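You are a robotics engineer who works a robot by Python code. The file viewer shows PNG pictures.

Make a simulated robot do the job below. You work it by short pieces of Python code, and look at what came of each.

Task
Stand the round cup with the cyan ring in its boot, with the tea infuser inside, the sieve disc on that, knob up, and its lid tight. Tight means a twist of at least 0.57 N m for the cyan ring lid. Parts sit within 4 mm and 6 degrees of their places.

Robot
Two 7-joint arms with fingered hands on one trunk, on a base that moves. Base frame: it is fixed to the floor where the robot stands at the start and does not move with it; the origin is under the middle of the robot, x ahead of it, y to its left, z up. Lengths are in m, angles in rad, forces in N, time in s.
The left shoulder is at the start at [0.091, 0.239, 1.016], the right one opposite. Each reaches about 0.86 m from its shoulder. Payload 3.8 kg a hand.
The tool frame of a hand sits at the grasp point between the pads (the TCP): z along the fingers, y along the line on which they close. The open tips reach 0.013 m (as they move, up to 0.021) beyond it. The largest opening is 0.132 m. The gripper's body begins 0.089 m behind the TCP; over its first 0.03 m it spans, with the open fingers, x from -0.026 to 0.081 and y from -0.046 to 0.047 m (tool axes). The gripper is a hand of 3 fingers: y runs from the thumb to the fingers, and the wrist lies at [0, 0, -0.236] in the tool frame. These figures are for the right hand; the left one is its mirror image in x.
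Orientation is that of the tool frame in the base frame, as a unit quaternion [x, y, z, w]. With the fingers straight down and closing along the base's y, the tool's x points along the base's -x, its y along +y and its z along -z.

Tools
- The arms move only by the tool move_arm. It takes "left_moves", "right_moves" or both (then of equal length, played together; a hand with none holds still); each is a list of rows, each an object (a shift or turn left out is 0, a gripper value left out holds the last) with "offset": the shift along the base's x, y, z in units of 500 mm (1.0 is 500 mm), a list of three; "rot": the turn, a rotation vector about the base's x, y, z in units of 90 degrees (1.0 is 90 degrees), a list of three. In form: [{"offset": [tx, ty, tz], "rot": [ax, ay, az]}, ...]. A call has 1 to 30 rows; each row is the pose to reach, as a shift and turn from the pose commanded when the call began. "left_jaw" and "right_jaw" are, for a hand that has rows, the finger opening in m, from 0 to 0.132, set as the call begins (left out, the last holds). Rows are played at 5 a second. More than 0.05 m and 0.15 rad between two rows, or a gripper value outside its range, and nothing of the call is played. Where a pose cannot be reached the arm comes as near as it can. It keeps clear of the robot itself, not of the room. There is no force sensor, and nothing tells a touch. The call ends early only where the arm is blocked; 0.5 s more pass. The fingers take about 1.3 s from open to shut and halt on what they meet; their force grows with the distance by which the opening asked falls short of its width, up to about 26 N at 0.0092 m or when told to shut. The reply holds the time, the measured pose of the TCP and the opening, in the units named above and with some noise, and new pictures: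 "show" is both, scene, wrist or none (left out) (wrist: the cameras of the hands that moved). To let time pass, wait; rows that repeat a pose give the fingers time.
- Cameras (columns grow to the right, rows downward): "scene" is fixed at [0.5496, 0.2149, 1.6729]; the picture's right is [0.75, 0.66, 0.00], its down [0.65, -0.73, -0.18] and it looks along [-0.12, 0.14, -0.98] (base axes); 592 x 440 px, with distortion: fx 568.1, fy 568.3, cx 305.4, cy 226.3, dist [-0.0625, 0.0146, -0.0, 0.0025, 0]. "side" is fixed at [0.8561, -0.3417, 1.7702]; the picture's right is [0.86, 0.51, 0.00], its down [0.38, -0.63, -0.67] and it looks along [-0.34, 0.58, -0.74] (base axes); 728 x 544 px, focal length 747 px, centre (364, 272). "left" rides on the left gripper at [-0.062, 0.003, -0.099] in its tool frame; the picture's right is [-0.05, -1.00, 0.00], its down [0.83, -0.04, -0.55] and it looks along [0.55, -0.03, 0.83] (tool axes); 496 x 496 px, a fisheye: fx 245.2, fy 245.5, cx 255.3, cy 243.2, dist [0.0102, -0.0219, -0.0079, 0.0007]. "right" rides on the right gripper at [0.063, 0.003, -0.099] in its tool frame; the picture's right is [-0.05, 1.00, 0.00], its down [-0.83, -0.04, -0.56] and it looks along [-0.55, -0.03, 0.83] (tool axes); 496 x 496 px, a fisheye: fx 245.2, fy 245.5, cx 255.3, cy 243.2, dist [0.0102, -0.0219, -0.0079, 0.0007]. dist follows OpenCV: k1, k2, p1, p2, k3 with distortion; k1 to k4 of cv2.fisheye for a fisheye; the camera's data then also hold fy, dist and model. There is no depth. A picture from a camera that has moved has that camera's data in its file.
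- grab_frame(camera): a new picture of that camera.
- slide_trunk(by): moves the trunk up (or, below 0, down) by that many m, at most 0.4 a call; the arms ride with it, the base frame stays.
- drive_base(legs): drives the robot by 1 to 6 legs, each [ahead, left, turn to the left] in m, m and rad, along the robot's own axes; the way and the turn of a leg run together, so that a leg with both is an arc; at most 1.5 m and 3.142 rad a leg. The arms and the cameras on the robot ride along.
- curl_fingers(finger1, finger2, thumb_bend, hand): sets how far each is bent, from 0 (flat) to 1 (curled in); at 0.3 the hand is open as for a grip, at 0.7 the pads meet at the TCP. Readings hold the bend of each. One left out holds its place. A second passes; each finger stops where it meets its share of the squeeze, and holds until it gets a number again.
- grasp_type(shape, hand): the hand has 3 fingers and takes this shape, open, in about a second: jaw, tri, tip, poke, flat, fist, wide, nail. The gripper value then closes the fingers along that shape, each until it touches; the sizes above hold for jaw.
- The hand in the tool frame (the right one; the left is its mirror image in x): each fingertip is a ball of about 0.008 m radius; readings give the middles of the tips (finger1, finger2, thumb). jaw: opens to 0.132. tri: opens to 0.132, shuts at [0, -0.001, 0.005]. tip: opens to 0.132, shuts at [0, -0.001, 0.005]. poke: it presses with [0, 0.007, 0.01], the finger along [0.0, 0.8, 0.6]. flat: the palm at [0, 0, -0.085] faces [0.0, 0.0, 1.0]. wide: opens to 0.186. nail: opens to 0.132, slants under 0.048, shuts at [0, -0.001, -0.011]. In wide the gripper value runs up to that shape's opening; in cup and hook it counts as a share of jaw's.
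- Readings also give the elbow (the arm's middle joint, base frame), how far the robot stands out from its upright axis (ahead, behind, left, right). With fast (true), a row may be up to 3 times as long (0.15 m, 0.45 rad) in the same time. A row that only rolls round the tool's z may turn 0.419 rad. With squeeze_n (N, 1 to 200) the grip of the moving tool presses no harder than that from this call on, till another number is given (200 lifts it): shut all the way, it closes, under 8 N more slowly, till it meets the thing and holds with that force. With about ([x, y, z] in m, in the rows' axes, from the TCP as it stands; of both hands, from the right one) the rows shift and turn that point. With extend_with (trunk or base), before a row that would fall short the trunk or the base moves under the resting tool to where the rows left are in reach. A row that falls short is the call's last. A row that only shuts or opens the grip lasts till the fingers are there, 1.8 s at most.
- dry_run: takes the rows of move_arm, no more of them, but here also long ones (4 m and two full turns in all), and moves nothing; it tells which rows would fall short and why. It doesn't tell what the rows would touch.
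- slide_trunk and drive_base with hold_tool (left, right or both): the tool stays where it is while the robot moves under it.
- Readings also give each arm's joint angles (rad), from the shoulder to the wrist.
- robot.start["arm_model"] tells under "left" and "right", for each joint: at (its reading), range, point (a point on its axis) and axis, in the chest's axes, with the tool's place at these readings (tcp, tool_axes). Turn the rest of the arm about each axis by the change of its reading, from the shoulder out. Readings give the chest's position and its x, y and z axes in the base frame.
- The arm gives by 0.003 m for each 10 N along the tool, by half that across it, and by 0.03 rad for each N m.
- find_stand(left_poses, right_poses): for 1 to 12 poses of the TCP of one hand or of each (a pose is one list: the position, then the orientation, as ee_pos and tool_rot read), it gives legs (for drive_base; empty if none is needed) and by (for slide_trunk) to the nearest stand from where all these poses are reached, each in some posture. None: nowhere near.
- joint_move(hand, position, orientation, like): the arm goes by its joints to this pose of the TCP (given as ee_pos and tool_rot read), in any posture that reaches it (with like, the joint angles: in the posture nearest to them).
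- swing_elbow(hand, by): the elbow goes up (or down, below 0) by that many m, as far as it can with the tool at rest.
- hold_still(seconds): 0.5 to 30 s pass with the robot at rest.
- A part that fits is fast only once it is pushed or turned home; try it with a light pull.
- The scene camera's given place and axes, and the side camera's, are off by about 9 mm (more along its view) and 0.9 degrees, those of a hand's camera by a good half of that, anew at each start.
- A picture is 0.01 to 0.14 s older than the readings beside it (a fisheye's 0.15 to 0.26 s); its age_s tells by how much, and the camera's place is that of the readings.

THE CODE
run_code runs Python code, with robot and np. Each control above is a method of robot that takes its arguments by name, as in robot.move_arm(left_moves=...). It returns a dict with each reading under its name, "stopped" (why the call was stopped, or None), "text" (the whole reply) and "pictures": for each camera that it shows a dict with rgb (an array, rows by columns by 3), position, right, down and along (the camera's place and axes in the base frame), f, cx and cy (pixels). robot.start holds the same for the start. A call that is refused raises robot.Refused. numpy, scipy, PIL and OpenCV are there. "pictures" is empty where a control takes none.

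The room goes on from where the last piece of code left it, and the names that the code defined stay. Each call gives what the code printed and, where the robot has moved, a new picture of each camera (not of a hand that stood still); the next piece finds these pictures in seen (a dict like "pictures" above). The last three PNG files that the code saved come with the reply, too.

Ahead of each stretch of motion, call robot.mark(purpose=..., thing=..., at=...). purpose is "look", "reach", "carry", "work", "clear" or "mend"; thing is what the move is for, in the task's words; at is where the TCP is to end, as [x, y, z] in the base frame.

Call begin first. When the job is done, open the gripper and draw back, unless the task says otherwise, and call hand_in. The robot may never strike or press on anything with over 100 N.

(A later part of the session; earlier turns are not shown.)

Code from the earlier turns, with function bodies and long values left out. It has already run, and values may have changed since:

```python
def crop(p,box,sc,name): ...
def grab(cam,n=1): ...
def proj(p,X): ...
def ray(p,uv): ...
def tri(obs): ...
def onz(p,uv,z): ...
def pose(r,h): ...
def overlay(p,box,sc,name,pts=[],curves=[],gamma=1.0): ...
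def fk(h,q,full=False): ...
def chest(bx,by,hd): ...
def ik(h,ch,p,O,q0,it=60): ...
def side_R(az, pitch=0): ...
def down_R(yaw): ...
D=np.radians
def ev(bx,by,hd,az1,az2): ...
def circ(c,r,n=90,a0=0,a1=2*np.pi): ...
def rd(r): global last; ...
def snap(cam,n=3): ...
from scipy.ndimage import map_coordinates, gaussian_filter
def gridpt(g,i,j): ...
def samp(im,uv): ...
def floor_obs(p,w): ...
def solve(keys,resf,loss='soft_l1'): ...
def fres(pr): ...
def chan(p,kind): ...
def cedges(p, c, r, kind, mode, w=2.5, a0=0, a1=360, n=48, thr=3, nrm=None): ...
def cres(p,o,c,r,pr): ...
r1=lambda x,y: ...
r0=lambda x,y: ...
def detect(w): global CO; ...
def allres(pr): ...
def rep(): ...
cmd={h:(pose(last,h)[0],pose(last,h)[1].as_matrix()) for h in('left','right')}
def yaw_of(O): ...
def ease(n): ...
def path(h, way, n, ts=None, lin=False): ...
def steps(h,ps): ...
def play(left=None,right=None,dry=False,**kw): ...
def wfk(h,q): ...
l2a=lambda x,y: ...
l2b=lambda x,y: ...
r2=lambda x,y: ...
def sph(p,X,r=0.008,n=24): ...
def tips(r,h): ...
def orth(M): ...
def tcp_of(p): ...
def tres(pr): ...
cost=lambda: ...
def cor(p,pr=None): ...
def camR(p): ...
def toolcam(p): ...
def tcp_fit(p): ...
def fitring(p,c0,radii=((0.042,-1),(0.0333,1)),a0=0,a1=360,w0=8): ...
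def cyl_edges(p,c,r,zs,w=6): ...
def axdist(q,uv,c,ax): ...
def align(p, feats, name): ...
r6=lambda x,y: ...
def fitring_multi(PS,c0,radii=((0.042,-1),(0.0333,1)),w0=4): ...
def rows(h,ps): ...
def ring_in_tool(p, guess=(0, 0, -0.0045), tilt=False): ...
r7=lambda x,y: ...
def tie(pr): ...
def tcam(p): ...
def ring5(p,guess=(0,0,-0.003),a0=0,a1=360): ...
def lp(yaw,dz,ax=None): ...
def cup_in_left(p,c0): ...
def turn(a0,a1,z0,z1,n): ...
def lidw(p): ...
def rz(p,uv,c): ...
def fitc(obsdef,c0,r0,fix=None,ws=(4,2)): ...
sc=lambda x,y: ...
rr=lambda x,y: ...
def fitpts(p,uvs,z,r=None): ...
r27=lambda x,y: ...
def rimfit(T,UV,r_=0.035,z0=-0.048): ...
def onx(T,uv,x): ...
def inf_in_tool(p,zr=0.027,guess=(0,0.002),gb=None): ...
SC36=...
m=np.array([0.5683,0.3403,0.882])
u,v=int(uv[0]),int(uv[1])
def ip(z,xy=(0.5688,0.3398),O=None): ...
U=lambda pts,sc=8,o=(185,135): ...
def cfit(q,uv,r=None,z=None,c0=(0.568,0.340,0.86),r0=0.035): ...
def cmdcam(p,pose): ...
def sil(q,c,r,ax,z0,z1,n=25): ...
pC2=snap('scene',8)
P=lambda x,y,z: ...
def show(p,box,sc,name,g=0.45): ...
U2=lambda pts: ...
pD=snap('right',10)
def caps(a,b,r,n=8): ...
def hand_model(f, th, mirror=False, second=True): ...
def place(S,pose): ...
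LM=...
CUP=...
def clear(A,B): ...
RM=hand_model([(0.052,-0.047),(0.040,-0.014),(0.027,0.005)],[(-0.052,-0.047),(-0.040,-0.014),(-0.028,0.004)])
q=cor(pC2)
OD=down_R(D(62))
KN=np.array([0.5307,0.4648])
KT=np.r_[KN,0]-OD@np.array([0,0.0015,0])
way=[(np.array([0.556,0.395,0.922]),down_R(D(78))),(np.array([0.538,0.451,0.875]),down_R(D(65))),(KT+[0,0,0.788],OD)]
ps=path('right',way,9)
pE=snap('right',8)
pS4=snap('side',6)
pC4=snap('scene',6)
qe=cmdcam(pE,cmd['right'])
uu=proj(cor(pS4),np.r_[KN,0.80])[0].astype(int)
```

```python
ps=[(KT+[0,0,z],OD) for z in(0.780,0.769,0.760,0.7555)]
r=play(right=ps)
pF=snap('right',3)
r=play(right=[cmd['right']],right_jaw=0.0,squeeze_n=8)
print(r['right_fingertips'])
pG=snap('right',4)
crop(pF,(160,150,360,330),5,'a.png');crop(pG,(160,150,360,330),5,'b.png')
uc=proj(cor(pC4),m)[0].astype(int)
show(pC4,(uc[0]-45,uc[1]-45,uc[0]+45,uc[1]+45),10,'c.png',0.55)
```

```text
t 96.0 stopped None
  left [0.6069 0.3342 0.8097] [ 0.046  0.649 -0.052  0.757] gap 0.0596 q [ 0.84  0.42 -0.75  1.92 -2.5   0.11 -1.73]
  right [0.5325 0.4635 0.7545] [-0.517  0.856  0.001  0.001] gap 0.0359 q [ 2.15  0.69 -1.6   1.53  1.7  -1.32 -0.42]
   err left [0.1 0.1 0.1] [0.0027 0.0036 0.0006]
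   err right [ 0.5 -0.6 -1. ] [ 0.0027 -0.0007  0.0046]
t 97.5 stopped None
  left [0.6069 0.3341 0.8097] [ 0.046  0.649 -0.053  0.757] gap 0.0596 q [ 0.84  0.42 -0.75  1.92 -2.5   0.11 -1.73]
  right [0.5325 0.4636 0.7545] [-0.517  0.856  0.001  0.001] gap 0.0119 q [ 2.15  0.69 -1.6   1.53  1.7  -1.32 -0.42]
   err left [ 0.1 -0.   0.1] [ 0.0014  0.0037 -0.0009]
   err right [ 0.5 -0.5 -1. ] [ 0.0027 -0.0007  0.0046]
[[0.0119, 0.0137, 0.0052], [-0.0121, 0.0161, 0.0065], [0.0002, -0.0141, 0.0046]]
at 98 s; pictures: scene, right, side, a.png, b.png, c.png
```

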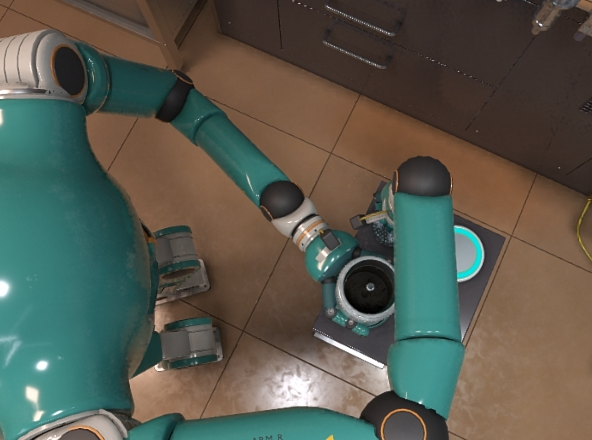

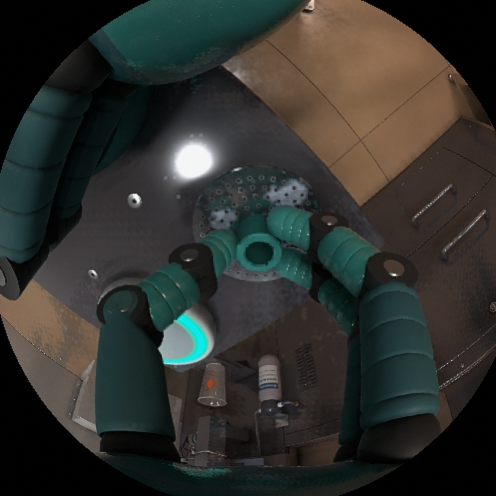

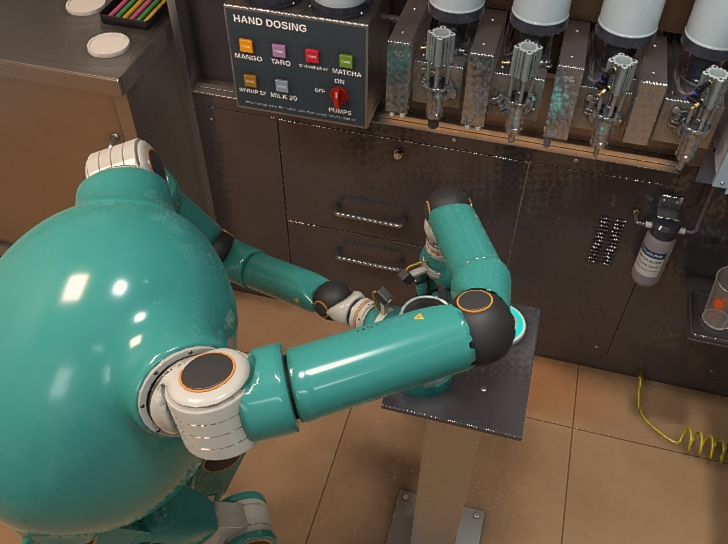

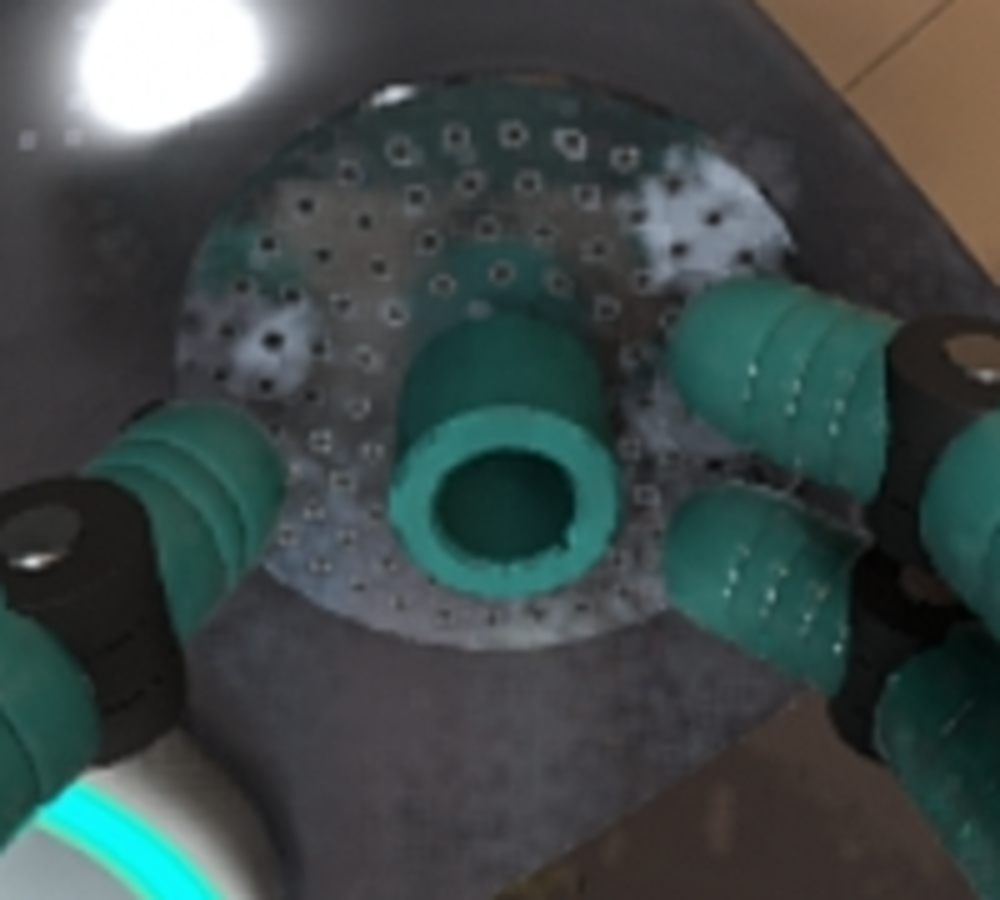

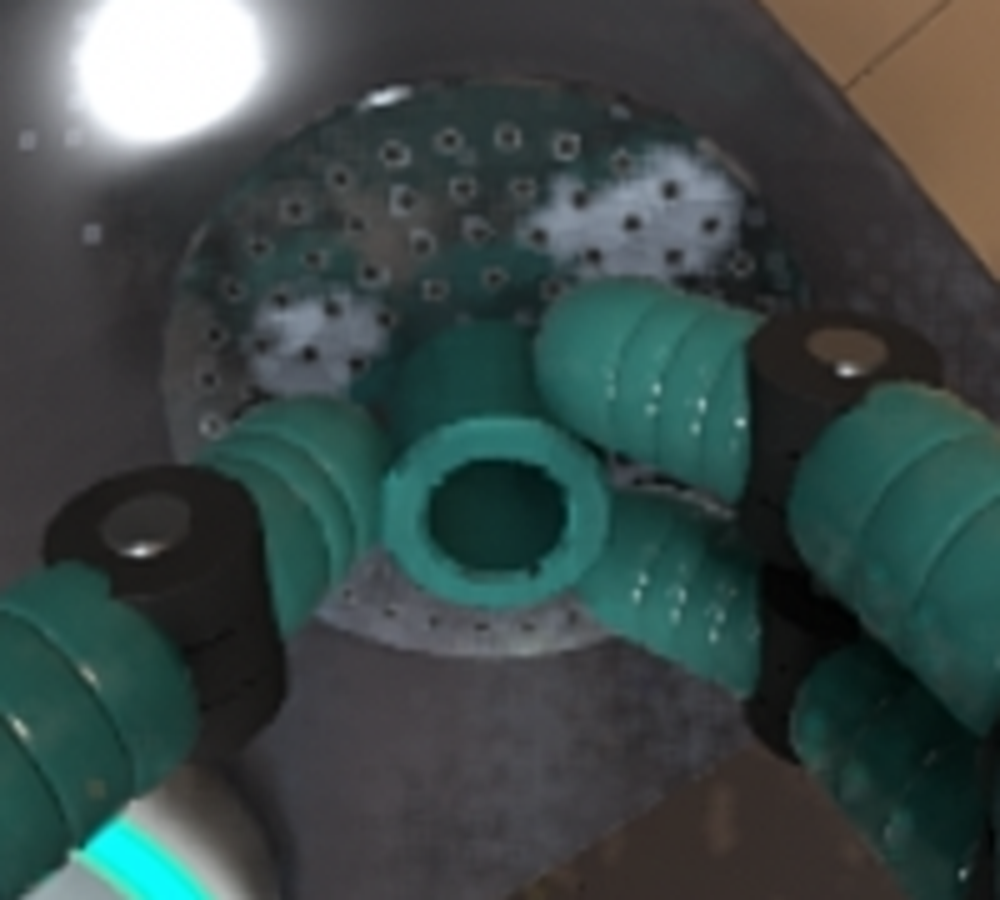

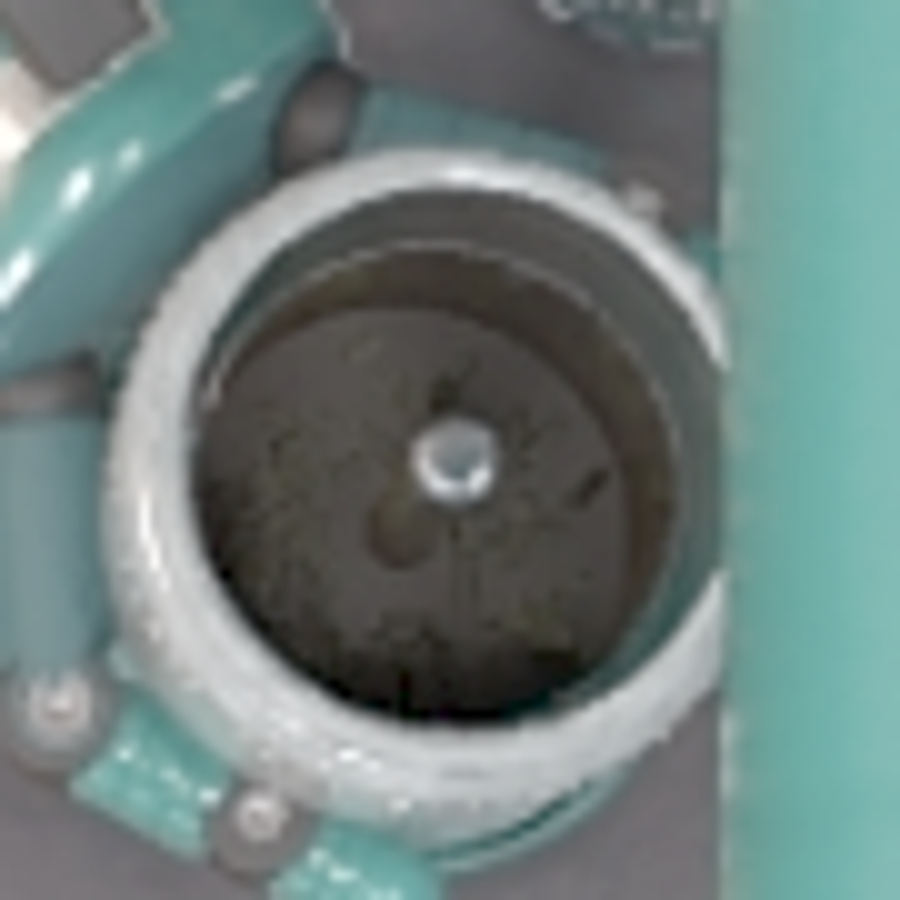

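```python
O90=down_R(D(90))
way=[(KT+[0,0,0.80],OD),(np.array([0.535,0.458,0.875]),down_R(D(67))),(np.array([0.551,0.408,0.925]),down_R(D(78))),(np.array([0.5685,0.350,0.924]),down_R(D(88))),(np.array([0.5710,0.3405,0.914]),O90)]
ps=path('right',way,12)+[way[-1]];print(steps('right',ps))
DM=np.array([np.r_[p,0.002] for p in circ([0,0.002,0.021],0.0353,24)])
for p_ in ps:
    A=place(np.r_[RM,DM],p_);print(p_[0].round(3),clear(A,LM)[0],clear(A,CUP)[0])
robot.mark(purpose='carry',thing='sieve disc',at=[0.571,0.3405,0.877])
r=play(right=ps)
print(r['right_fingertips'])
pH=snap('right',10);pS5=snap('side',6)
show(pH,(160,130,360,330),6,'a.png',0.7)
show(pS5,(u-45,v-55,u+45,v+35),10,'b.png',0.7)
```

```text
(np.float64(0.034), 0.085)
[0.532 0.464 0.763] 0.012 0.032
[0.532 0.464 0.778] 0.017 0.033
[0.532 0.464 0.8  ] 0.02 0.04
[0.533 0.463 0.831] 0.018 0.044
[0.534 0.46  0.861] 0.026 0.041
[0.537 0.454 0.887] 0.043 0.037
[0.543 0.433 0.913] 0.045 0.02
[0.551 0.408 0.925] 0.04 0.019
[0.56  0.379 0.925] 0.034 0.009
[0.567 0.357 0.924] 0.036 0.011
[0.57  0.345 0.921] 0.035 0.013
[0.571 0.34  0.914] 0.033 0.009
[0.571 0.34  0.914] 0.033 0.009
t 100.4 stopped None
  left [0.6069 0.3341 0.8097] [ 0.046  0.651 -0.053  0.756] gap 0.0596 q [ 0.84  0.42 -0.75  1.92 -2.5   0.11 -1.73]
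  right [0.5713 0.3392 0.9124] [ 0.708 -0.706 -0.002  0.001] gap 0.0119 q [ 2.31  1.14 -1.39  1.98  1.91 -1.57 -0.84]
   err left [ 0.1 -0.   0.1] [ 0.0017  0.008  -0.0008]
   err right [ 0.3 -1.3 -1.6] [0.0014 0.0042 0.0028]
[[0.0119, 0.0137, 0.0052], [-0.0121, 0.0161, 0.0065], [0.0002, -0.0141, 0.0046]]
at 100 s; pictures: scene, right, side, a.png, b.png
```

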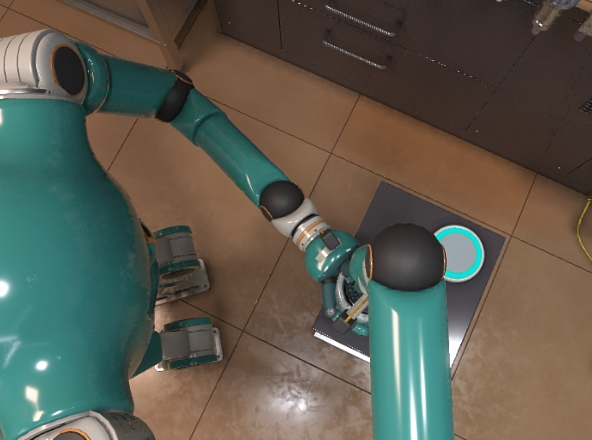

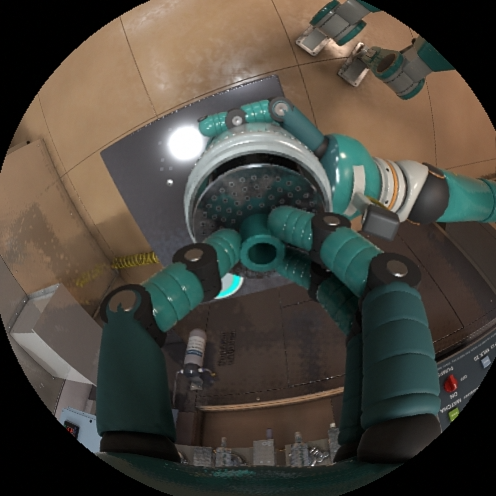

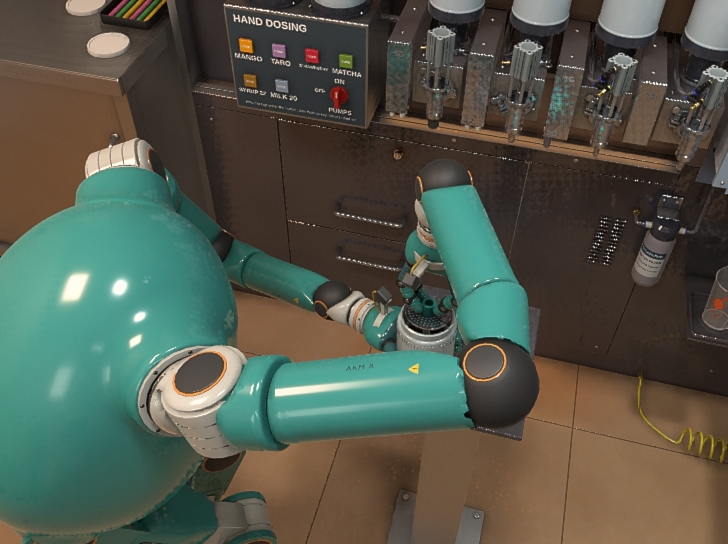

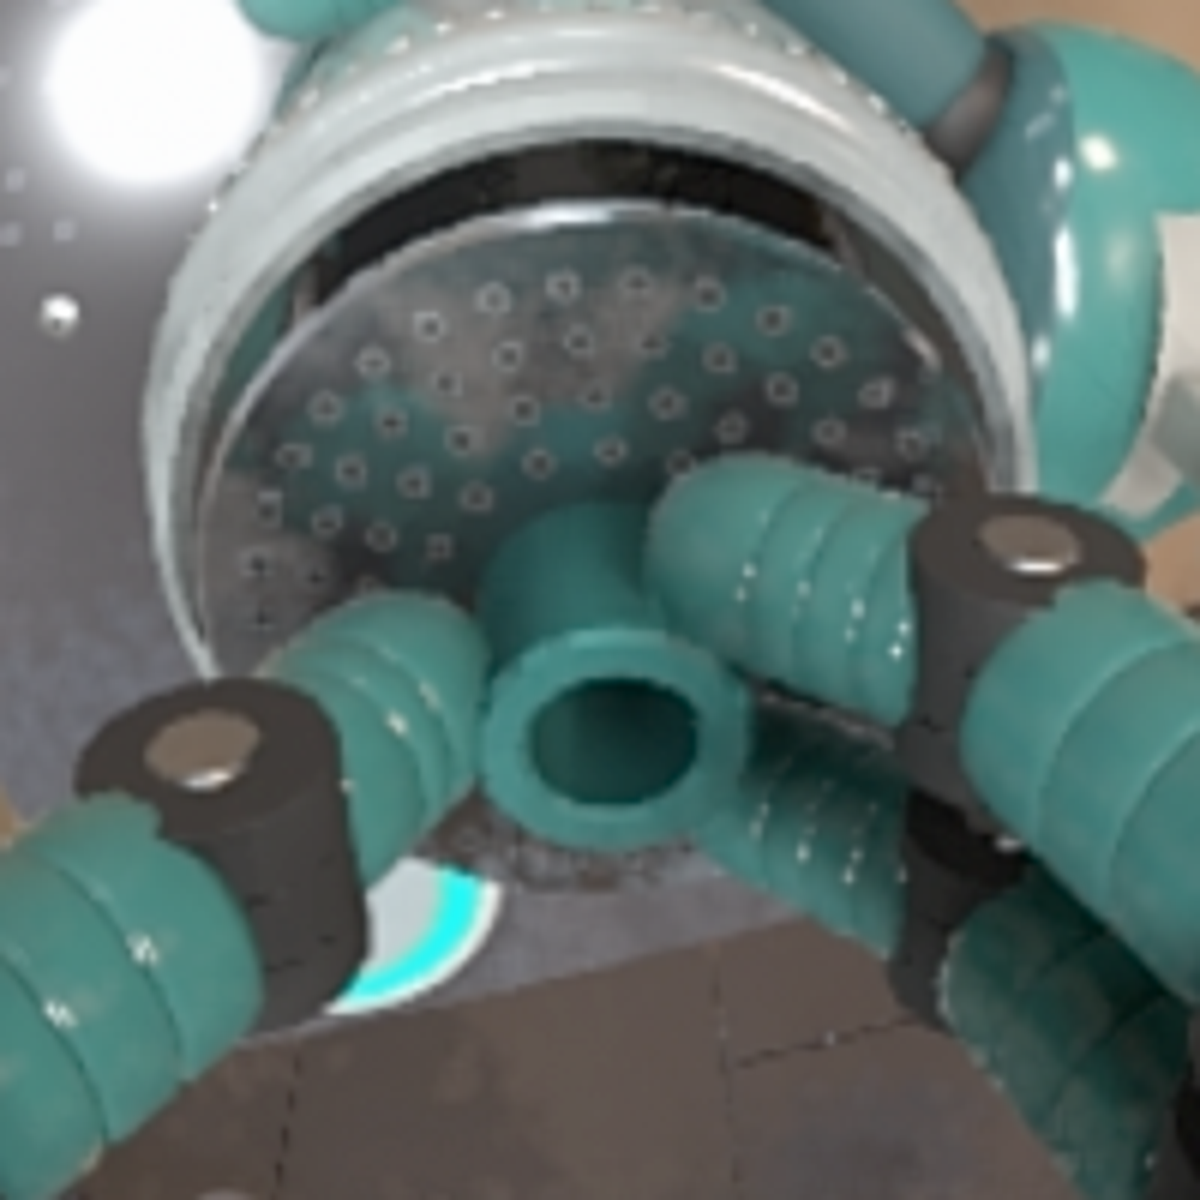

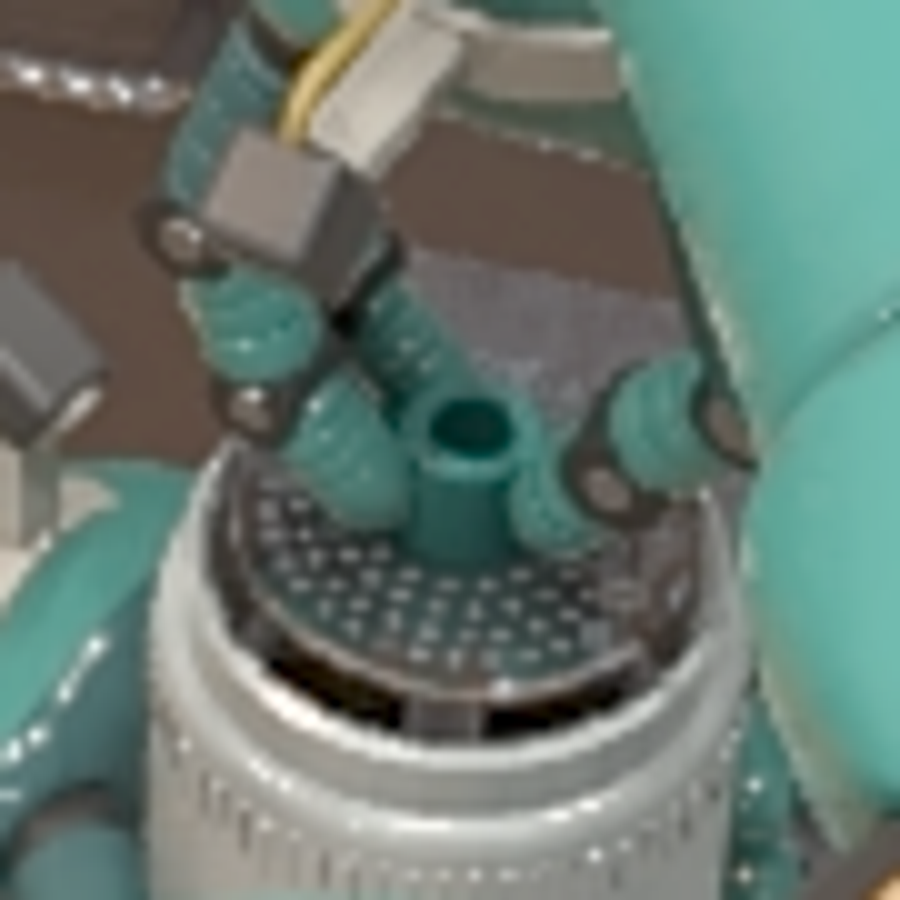

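```python
U3=lambda pts:U(pts,6,(160,130))
qh=cmdcam(pH,cmd['right'])
def edge_fit(q,p,c,r,mode,arcs,w=2.0,fixr=True,fixz=False):
    im=p['rgb'].astype(float).mean(2);x=np.r_[c,r]
    for it,ww in enumerate((w,1.2)):
        pts=[]
        for a0,a1 in arcs:
            for a in D(np.arange(a0,a1,4.)):
                f=lambda a,rr:np.array([[x[0]+rr*np.cos(a),x[1]+rr*np.sin(a),x[2]]])
                u0=proj(q,f(a,x[3]))[0];tg=proj(q,f(a+.01,x[3]))[0]-u0;tg/=np.linalg.norm(tg);n=np.array([-tg[1],tg[0]])
                n*=np.sign((proj(q,f(a,x[3]*1.02))[0]-u0)@n)
                s=np.arange(-ww-.6,ww+.61,.1);pt=u0+s[:,None,None]*n+np.array([-1,0,1])[None,:,None]*tg
                pr=gaussian_filter(map_coordinates(im,[pt[...,1],pt[...,0]],order=1).mean(1),3,mode='nearest')
                g=pr[12:]-pr[:-12];g=g*mode if mode else abs(g);i=g.argmax()
                if 0<i<len(g)-1 and g[i]>4:pts.append(u0+s[i+6]*n)
        pts=np.array(pts);cc,rr,res=cfit(q,pts,r=r if fixr else None,z=c[2] if fixz else None,c0=x[:3],r0=x[3]);x=np.r_[cc,rr]
    return x,np.abs(res).mean().round(2),len(pts)
de=U3([(600,200),(470,218),(360,272),(270,360),(215,455),(197,550),(208,650),(500,872),(590,892),(680,880),(990,480),(950,370),(860,275),(740,217)])
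print('disc',cfit(qh,de,r=0.0353,c0=(0.569,0.34,0.895)))
print('disc z fixed',cfit(qh,de,z=0.914-0.0195))
kt=U3([(615,630),(520,665),(482,740),(520,815),(610,848),(700,820),(748,740),(710,662)]);kh=U3([(615,677),(550,700),(530,742),(555,788),(612,806),(675,785),(697,738),(672,695)])
print('knob',cfit(qh,kt,z=0.914+0.0025),cfit(qh,kh,z=0.914+0.0025))
qd=cmdcam(pD,P(0.571,0.3403,0.925))
for nm,q_,p_ in(('H',qh,pH),('D',qd,pD)):
    print(nm,'mouth inner near',edge_fit(q_,p_,[0.5686,0.3405,0.882],0.0383,1,[(195,345)],w=3,fixz=True))
    print(nm,'mouth inner near, z free',edge_fit(q_,p_,[0.5686,0.3405,0.882],0.0383,1,[(185,360)],w=3))
print('rod D',onz(qd,U([(557,565)]),0.874).round(4))
qs=cor(pS5);U4=lambda pts:U(pts,10,(u-45,v-55))
ds=U4([(232,470),(228,520),(255,600),(320,660),(400,693),(480,702),(570,690),(650,645),(695,570),(695,510)])
ms=U4([(207,510),(225,600),(300,688),(380,728),(470,740),(570,722),(650,675),(700,590),(707,520)])
print('side disc',cfit(qs,ds,z=0.892),'\nside mouth',cfit(qs,ms,z=0.882),onz(qs,U4([(470,430)]),0.915).round(4))
```

```text
disc (array([0.5688, 0.3401, 0.8951]), 0.0353, array([-0.5, -0.3, -0.4, -0.5,  0.1,  0.5,  1.1, -1.1,  0.3, -0.2,  0.2,
        0.5,  0.3, -0.1]))
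disc z fixed (array([0.5688, 0.3404, 0.8945]), np.float64(0.0355), array([-0.5, -0.3, -0.4, -0.5,  0.1,  0.5,  1.1, -1.1,  0.3, -0.2,  0.2,
        0.5,  0.3, -0.1]))
knob (array([0.5681, 0.3415, 0.9165]), np.float64(0.0102), array([ 0.1, -0. , -0. , -0.1,  0.1, -0. , -0. , -0. ])) (array([0.5682, 0.3414, 0.9165]), np.float64(0.0062), array([-0.2,  0.1,  0.1, -0. , -0.2,  0.1,  0.1, -0. ]))
H mouth inner near (array([0.5686, 0.341 , 0.882 , 0.0383]), np.float64(0.22), 25)
H mouth inner near, z free (array([0.5686, 0.3409, 0.8841, 0.0383]), np.float64(0.12), 28)
D mouth inner near (array([0.5692, 0.3399, 0.882 , 0.0383]), np.float64(0.21), 38)
D mouth inner near, z free (array([0.5693, 0.3395, 0.8849, 0.0383]), np.float64(0.09), 44)
rod D [[0.5691 0.3411 0.874 ]]
side disc (array([0.5679, 0.3407, 0.892 ]), np.float64(0.0366), array([ 0.1, -0.1,  0.2,  0.1, -0.2, -0.4,  0.2,  0.4,  0.1, -0.3])) 
side mouth (array([0.566 , 0.3439, 0.882 ]), np.float64(0.0392), array([ 0.1, -0.5, -0. ,  0.5,  0.3, -0.1, -0.3, -0.6,  0.6])) [[0.5683 0.339  0.915 ]]
at 100 s; pictures: none, as the robot has not moved
```

```python
Q=lambda x,y,z:(np.array([x,y,z]),O90)
r=play(right=[Q(0.5707,0.3416,0.911),Q(0.5706,0.3417,0.906),Q(0.5706,0.3417,0.902),Q(0.5706,0.3417,0.901)])
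pI=snap('right',10);pS6=snap('side',6)
show(pI,(160,130,360,330),6,'a.png',0.6)
show(pS6,(u-45,v-55,u+45,v+35),10,'b.png',0.7)
qi=cmdcam(pI,cmd['right'])
print('mouth',edge_fit(qi,pI,[0.5686,0.3405,0.883],0.0383,1,[(195,350)],w=3))
print('mouth',edge_fit(qi,pI,[0.5686,0.3405,0.883],0.0383,1,[(195,350)],w=3,fixz=True))
print('disc (same place in the hand)',cfit(qi,de,r=0.0353,c0=(0.569,0.34,0.885))[0])
```

```text
t 101.5 stopped None
  left [0.6067 0.3343 0.8098] [ 0.046  0.65  -0.054  0.757] gap 0.0596 q [ 0.84  0.42 -0.75  1.92 -2.5   0.11 -1.73]
  right [0.5716 0.3402 0.9022] [ 0.708 -0.706 -0.002  0.001] gap 0.0118 q [ 2.29  1.13 -1.4   1.98  1.89 -1.56 -0.84]
   err left [-0.1  0.2  0.2] [ 0.0002  0.0053 -0.0023]
   err right [ 1.  -1.5  1.2] [0.0014 0.0042 0.0028]
mouth (array([0.5681, 0.3406, 0.883 , 0.0383]), np.float64(0.09), 39)
mouth (array([0.5681, 0.3406, 0.883 , 0.0383]), np.float64(0.09), 39)
disc (same place in the hand) [0.5684 0.3413 0.8821]
at 101 s; pictures: scene, right, side, a.png, b.png
```

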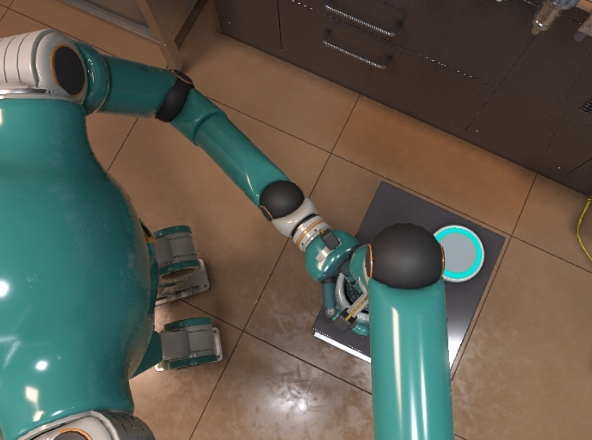

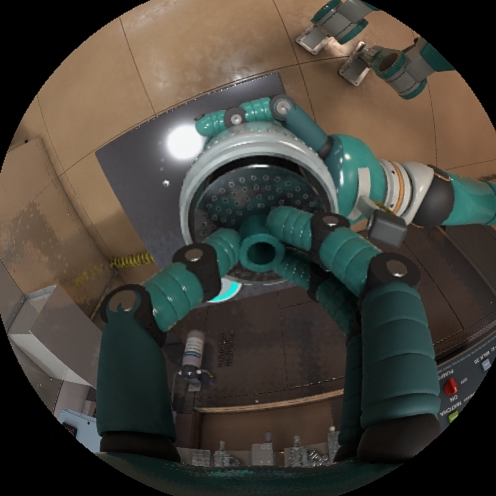

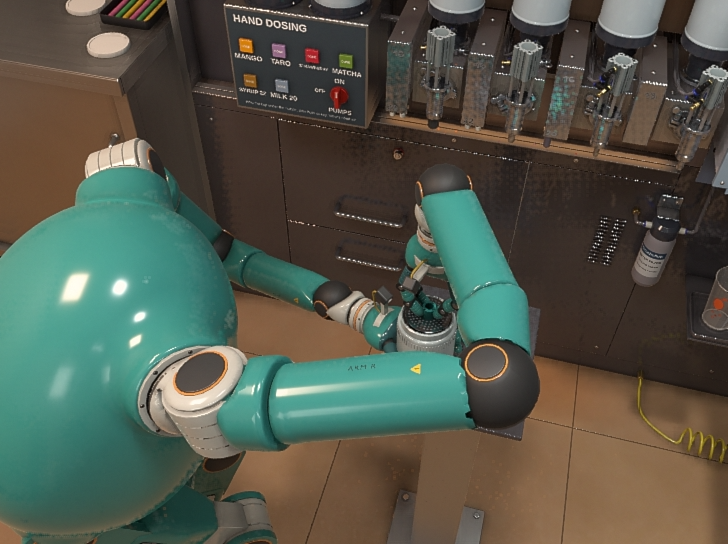

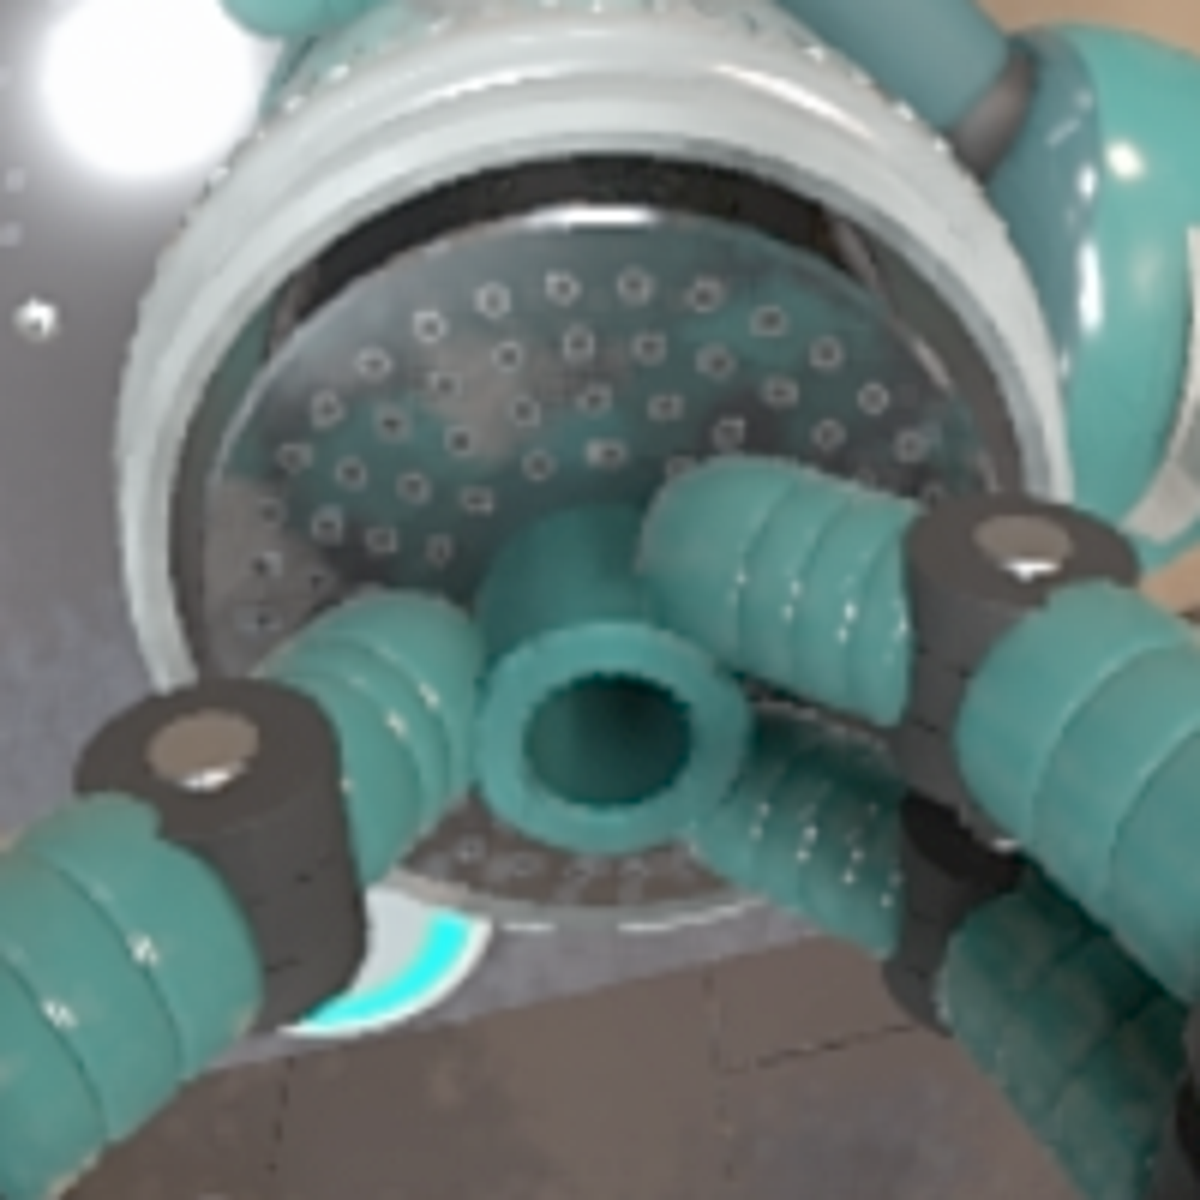

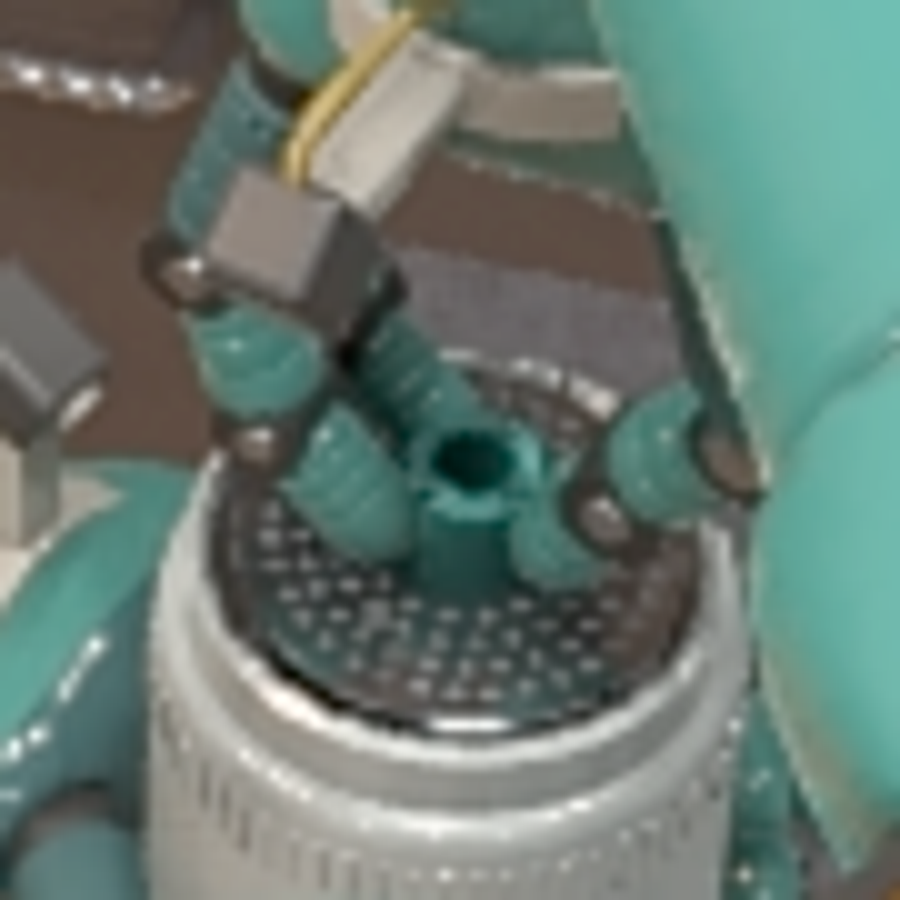

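```python
r=play(right=[Q(0.5698,0.3415,z) for z in(0.899,0.896,0.893,0.8905,0.888,0.887)])
print(r['right_fingertips'])
pJ=snap('right',10);pS7=snap('side',6)
show(pJ,(160,130,360,330),6,'a.png',0.6)
show(pS7,(u-45,v-55,u+45,v+35),10,'b.png',0.7)
qj=cmdcam(pJ,cmd['right'])
print('mouth',edge_fit(qj,pJ,[0.5686,0.3405,0.883],0.0383,1,[(195,350)],w=3))
```

```text
t 103.1 stopped None
  left [0.6068 0.334  0.8097] [ 0.047  0.65  -0.054  0.756] gap 0.0594 q [ 0.84  0.43 -0.75  1.92 -2.5   0.11 -1.73]
  right [0.5701 0.3431 0.8865] [ 0.708 -0.706 -0.002  0.001] gap 0.0115 q [ 2.26  1.12 -1.4   1.99  1.86 -1.53 -0.83]
   err left [-0.  -0.1  0.1] [ 0.0018  0.0065 -0.0037]
   err right [ 0.3  1.6 -0.5] [0.0014 0.0042 0.0028]
[[0.0126, 0.0136, 0.0048], [-0.0126, 0.0157, 0.0061], [-0.0001, -0.0139, 0.0043]]
mouth (array([0.5669, 0.3407, 0.8843, 0.0383]), np.float64(0.07), 37)
at 103 s; pictures: scene, right, side, a.png, b.png
```

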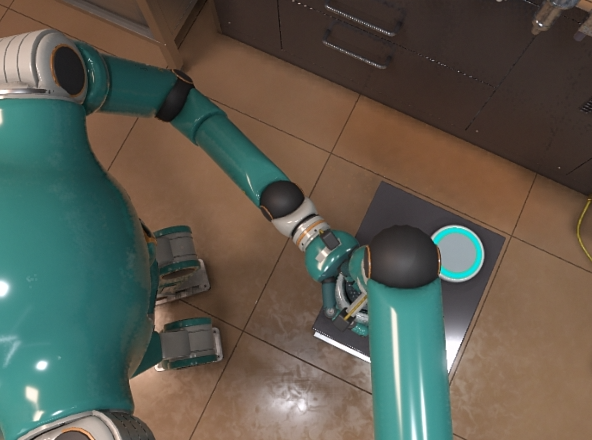

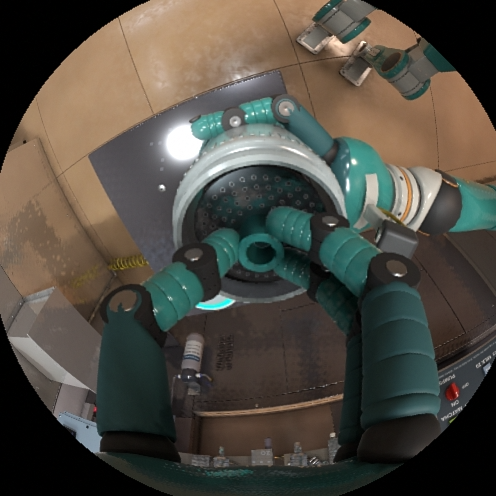

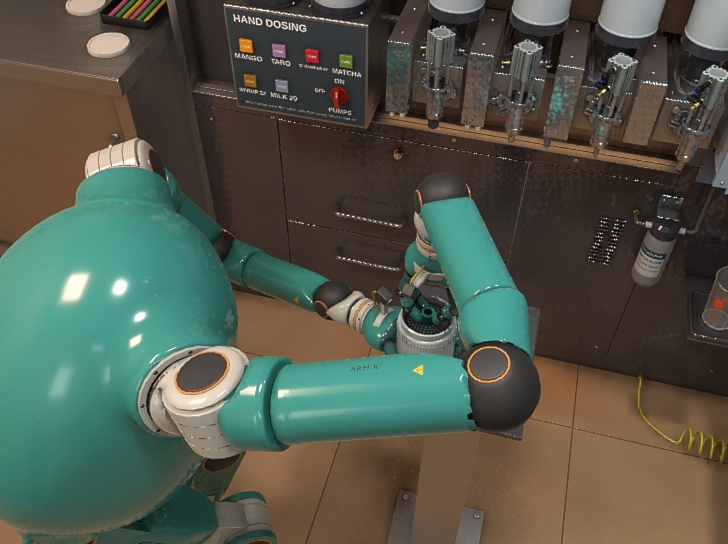

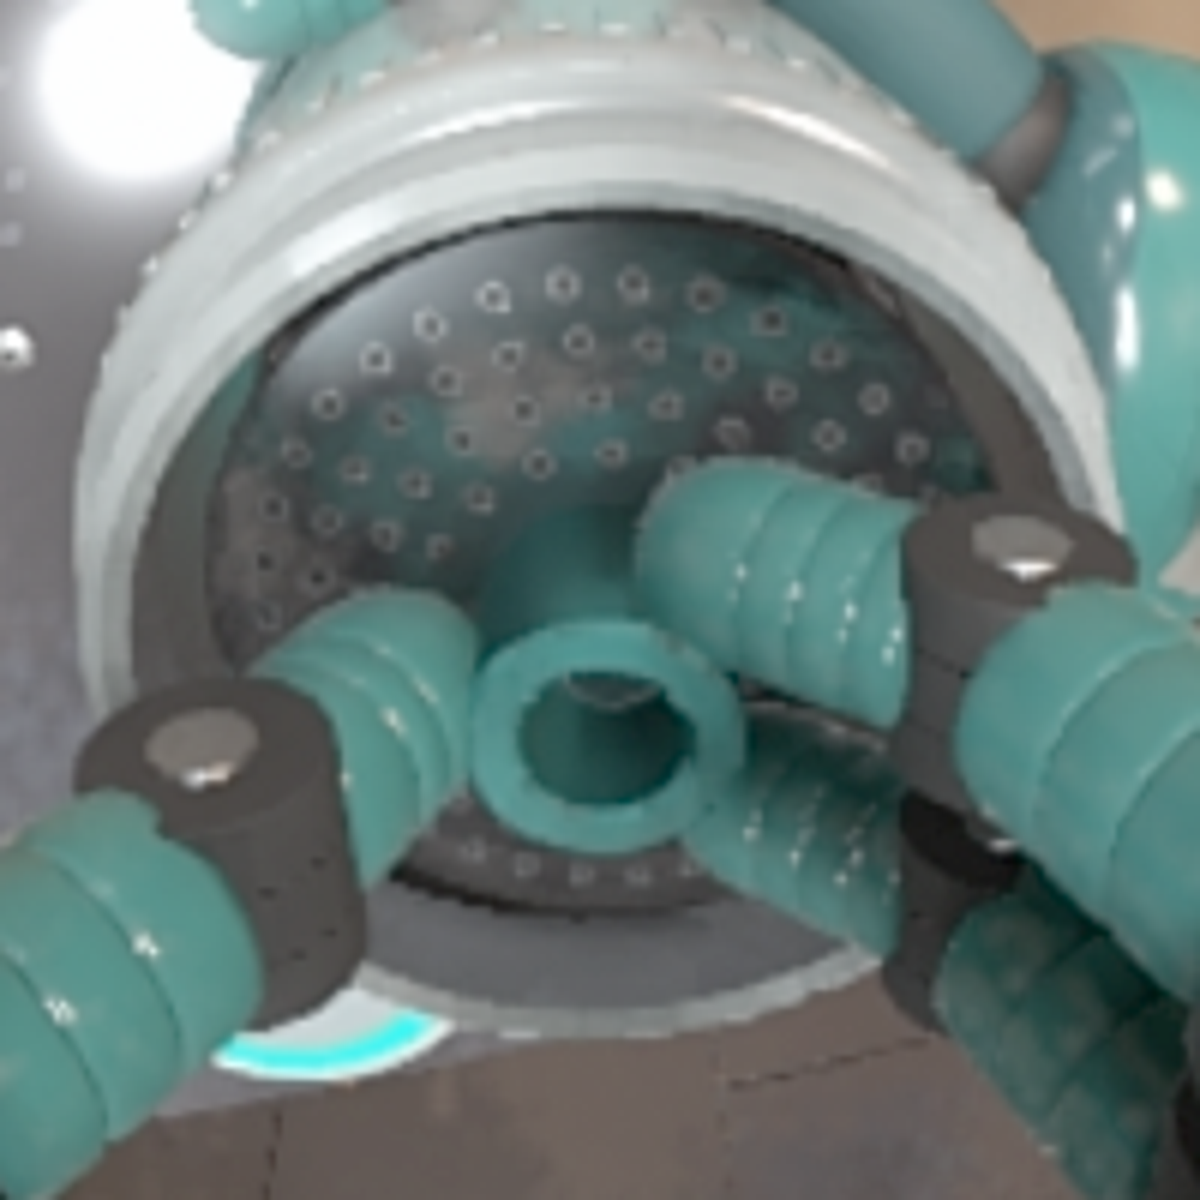

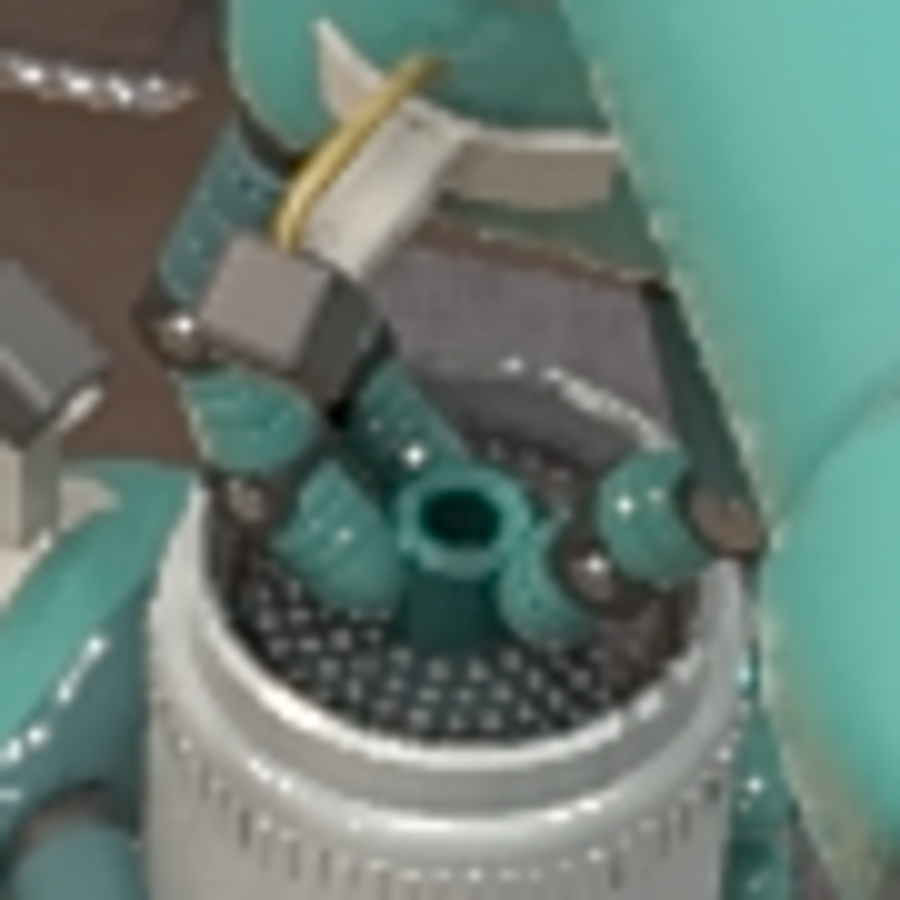

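```python
r=play(right=[Q(0.5696,0.3412,z) for z in(0.884,0.881,0.8785)])
robot.mark(purpose='clear',thing='sieve disc',at=[0.570,0.341,0.925])
ps=[Q(0.5696,0.3412,z) for z in(0.8785,0.879,0.882,0.890,0.903,0.917,0.925)]
r=play(right=ps,right_jaw=0.021)
pK=snap('right',10);pS8=snap('side',6)
show(pK,(175,125,335,285),7,'a.png',0.55)
show(pS8,(u-45,v-45,u+45,v+45),10,'b.png',0.6)
```

```text
t 104.1 stopped None
  left [0.6068 0.3341 0.8097] [ 0.047  0.65  -0.053  0.757] gap 0.0594 q [ 0.84  0.42 -0.74  1.93 -2.5   0.12 -1.73]
  right [0.5705 0.3416 0.8784] [ 0.708 -0.706 -0.002  0.001] gap 0.0104 q [ 2.28  1.13 -1.44  2.    1.86 -1.51 -0.83]
   err left [-0.  -0.   0.1] [ 0.003   0.0051 -0.0021]
   err right [ 0.9  0.4 -0.1] [0.0014 0.0042 0.0028]
t 106.8 stopped None
  left [0.6068 0.3341 0.8097] [ 0.046  0.651 -0.052  0.756] gap 0.0594 q [ 0.84  0.42 -0.74  1.93 -2.5   0.12 -1.73]
  right [0.5696 0.341  0.9235] [ 0.708 -0.706 -0.002  0.001] gap 0.0208 q [ 2.34  1.13 -1.38  1.96  1.94 -1.6  -0.85]
   err left [-0.  -0.   0.1] [0.003  0.0079 0.0007]
   err right [ 0.  -0.2 -1.5] [0.0014 0.0042 0.0028]
at 107 s; pictures: scene, right, side, a.png, b.png
```

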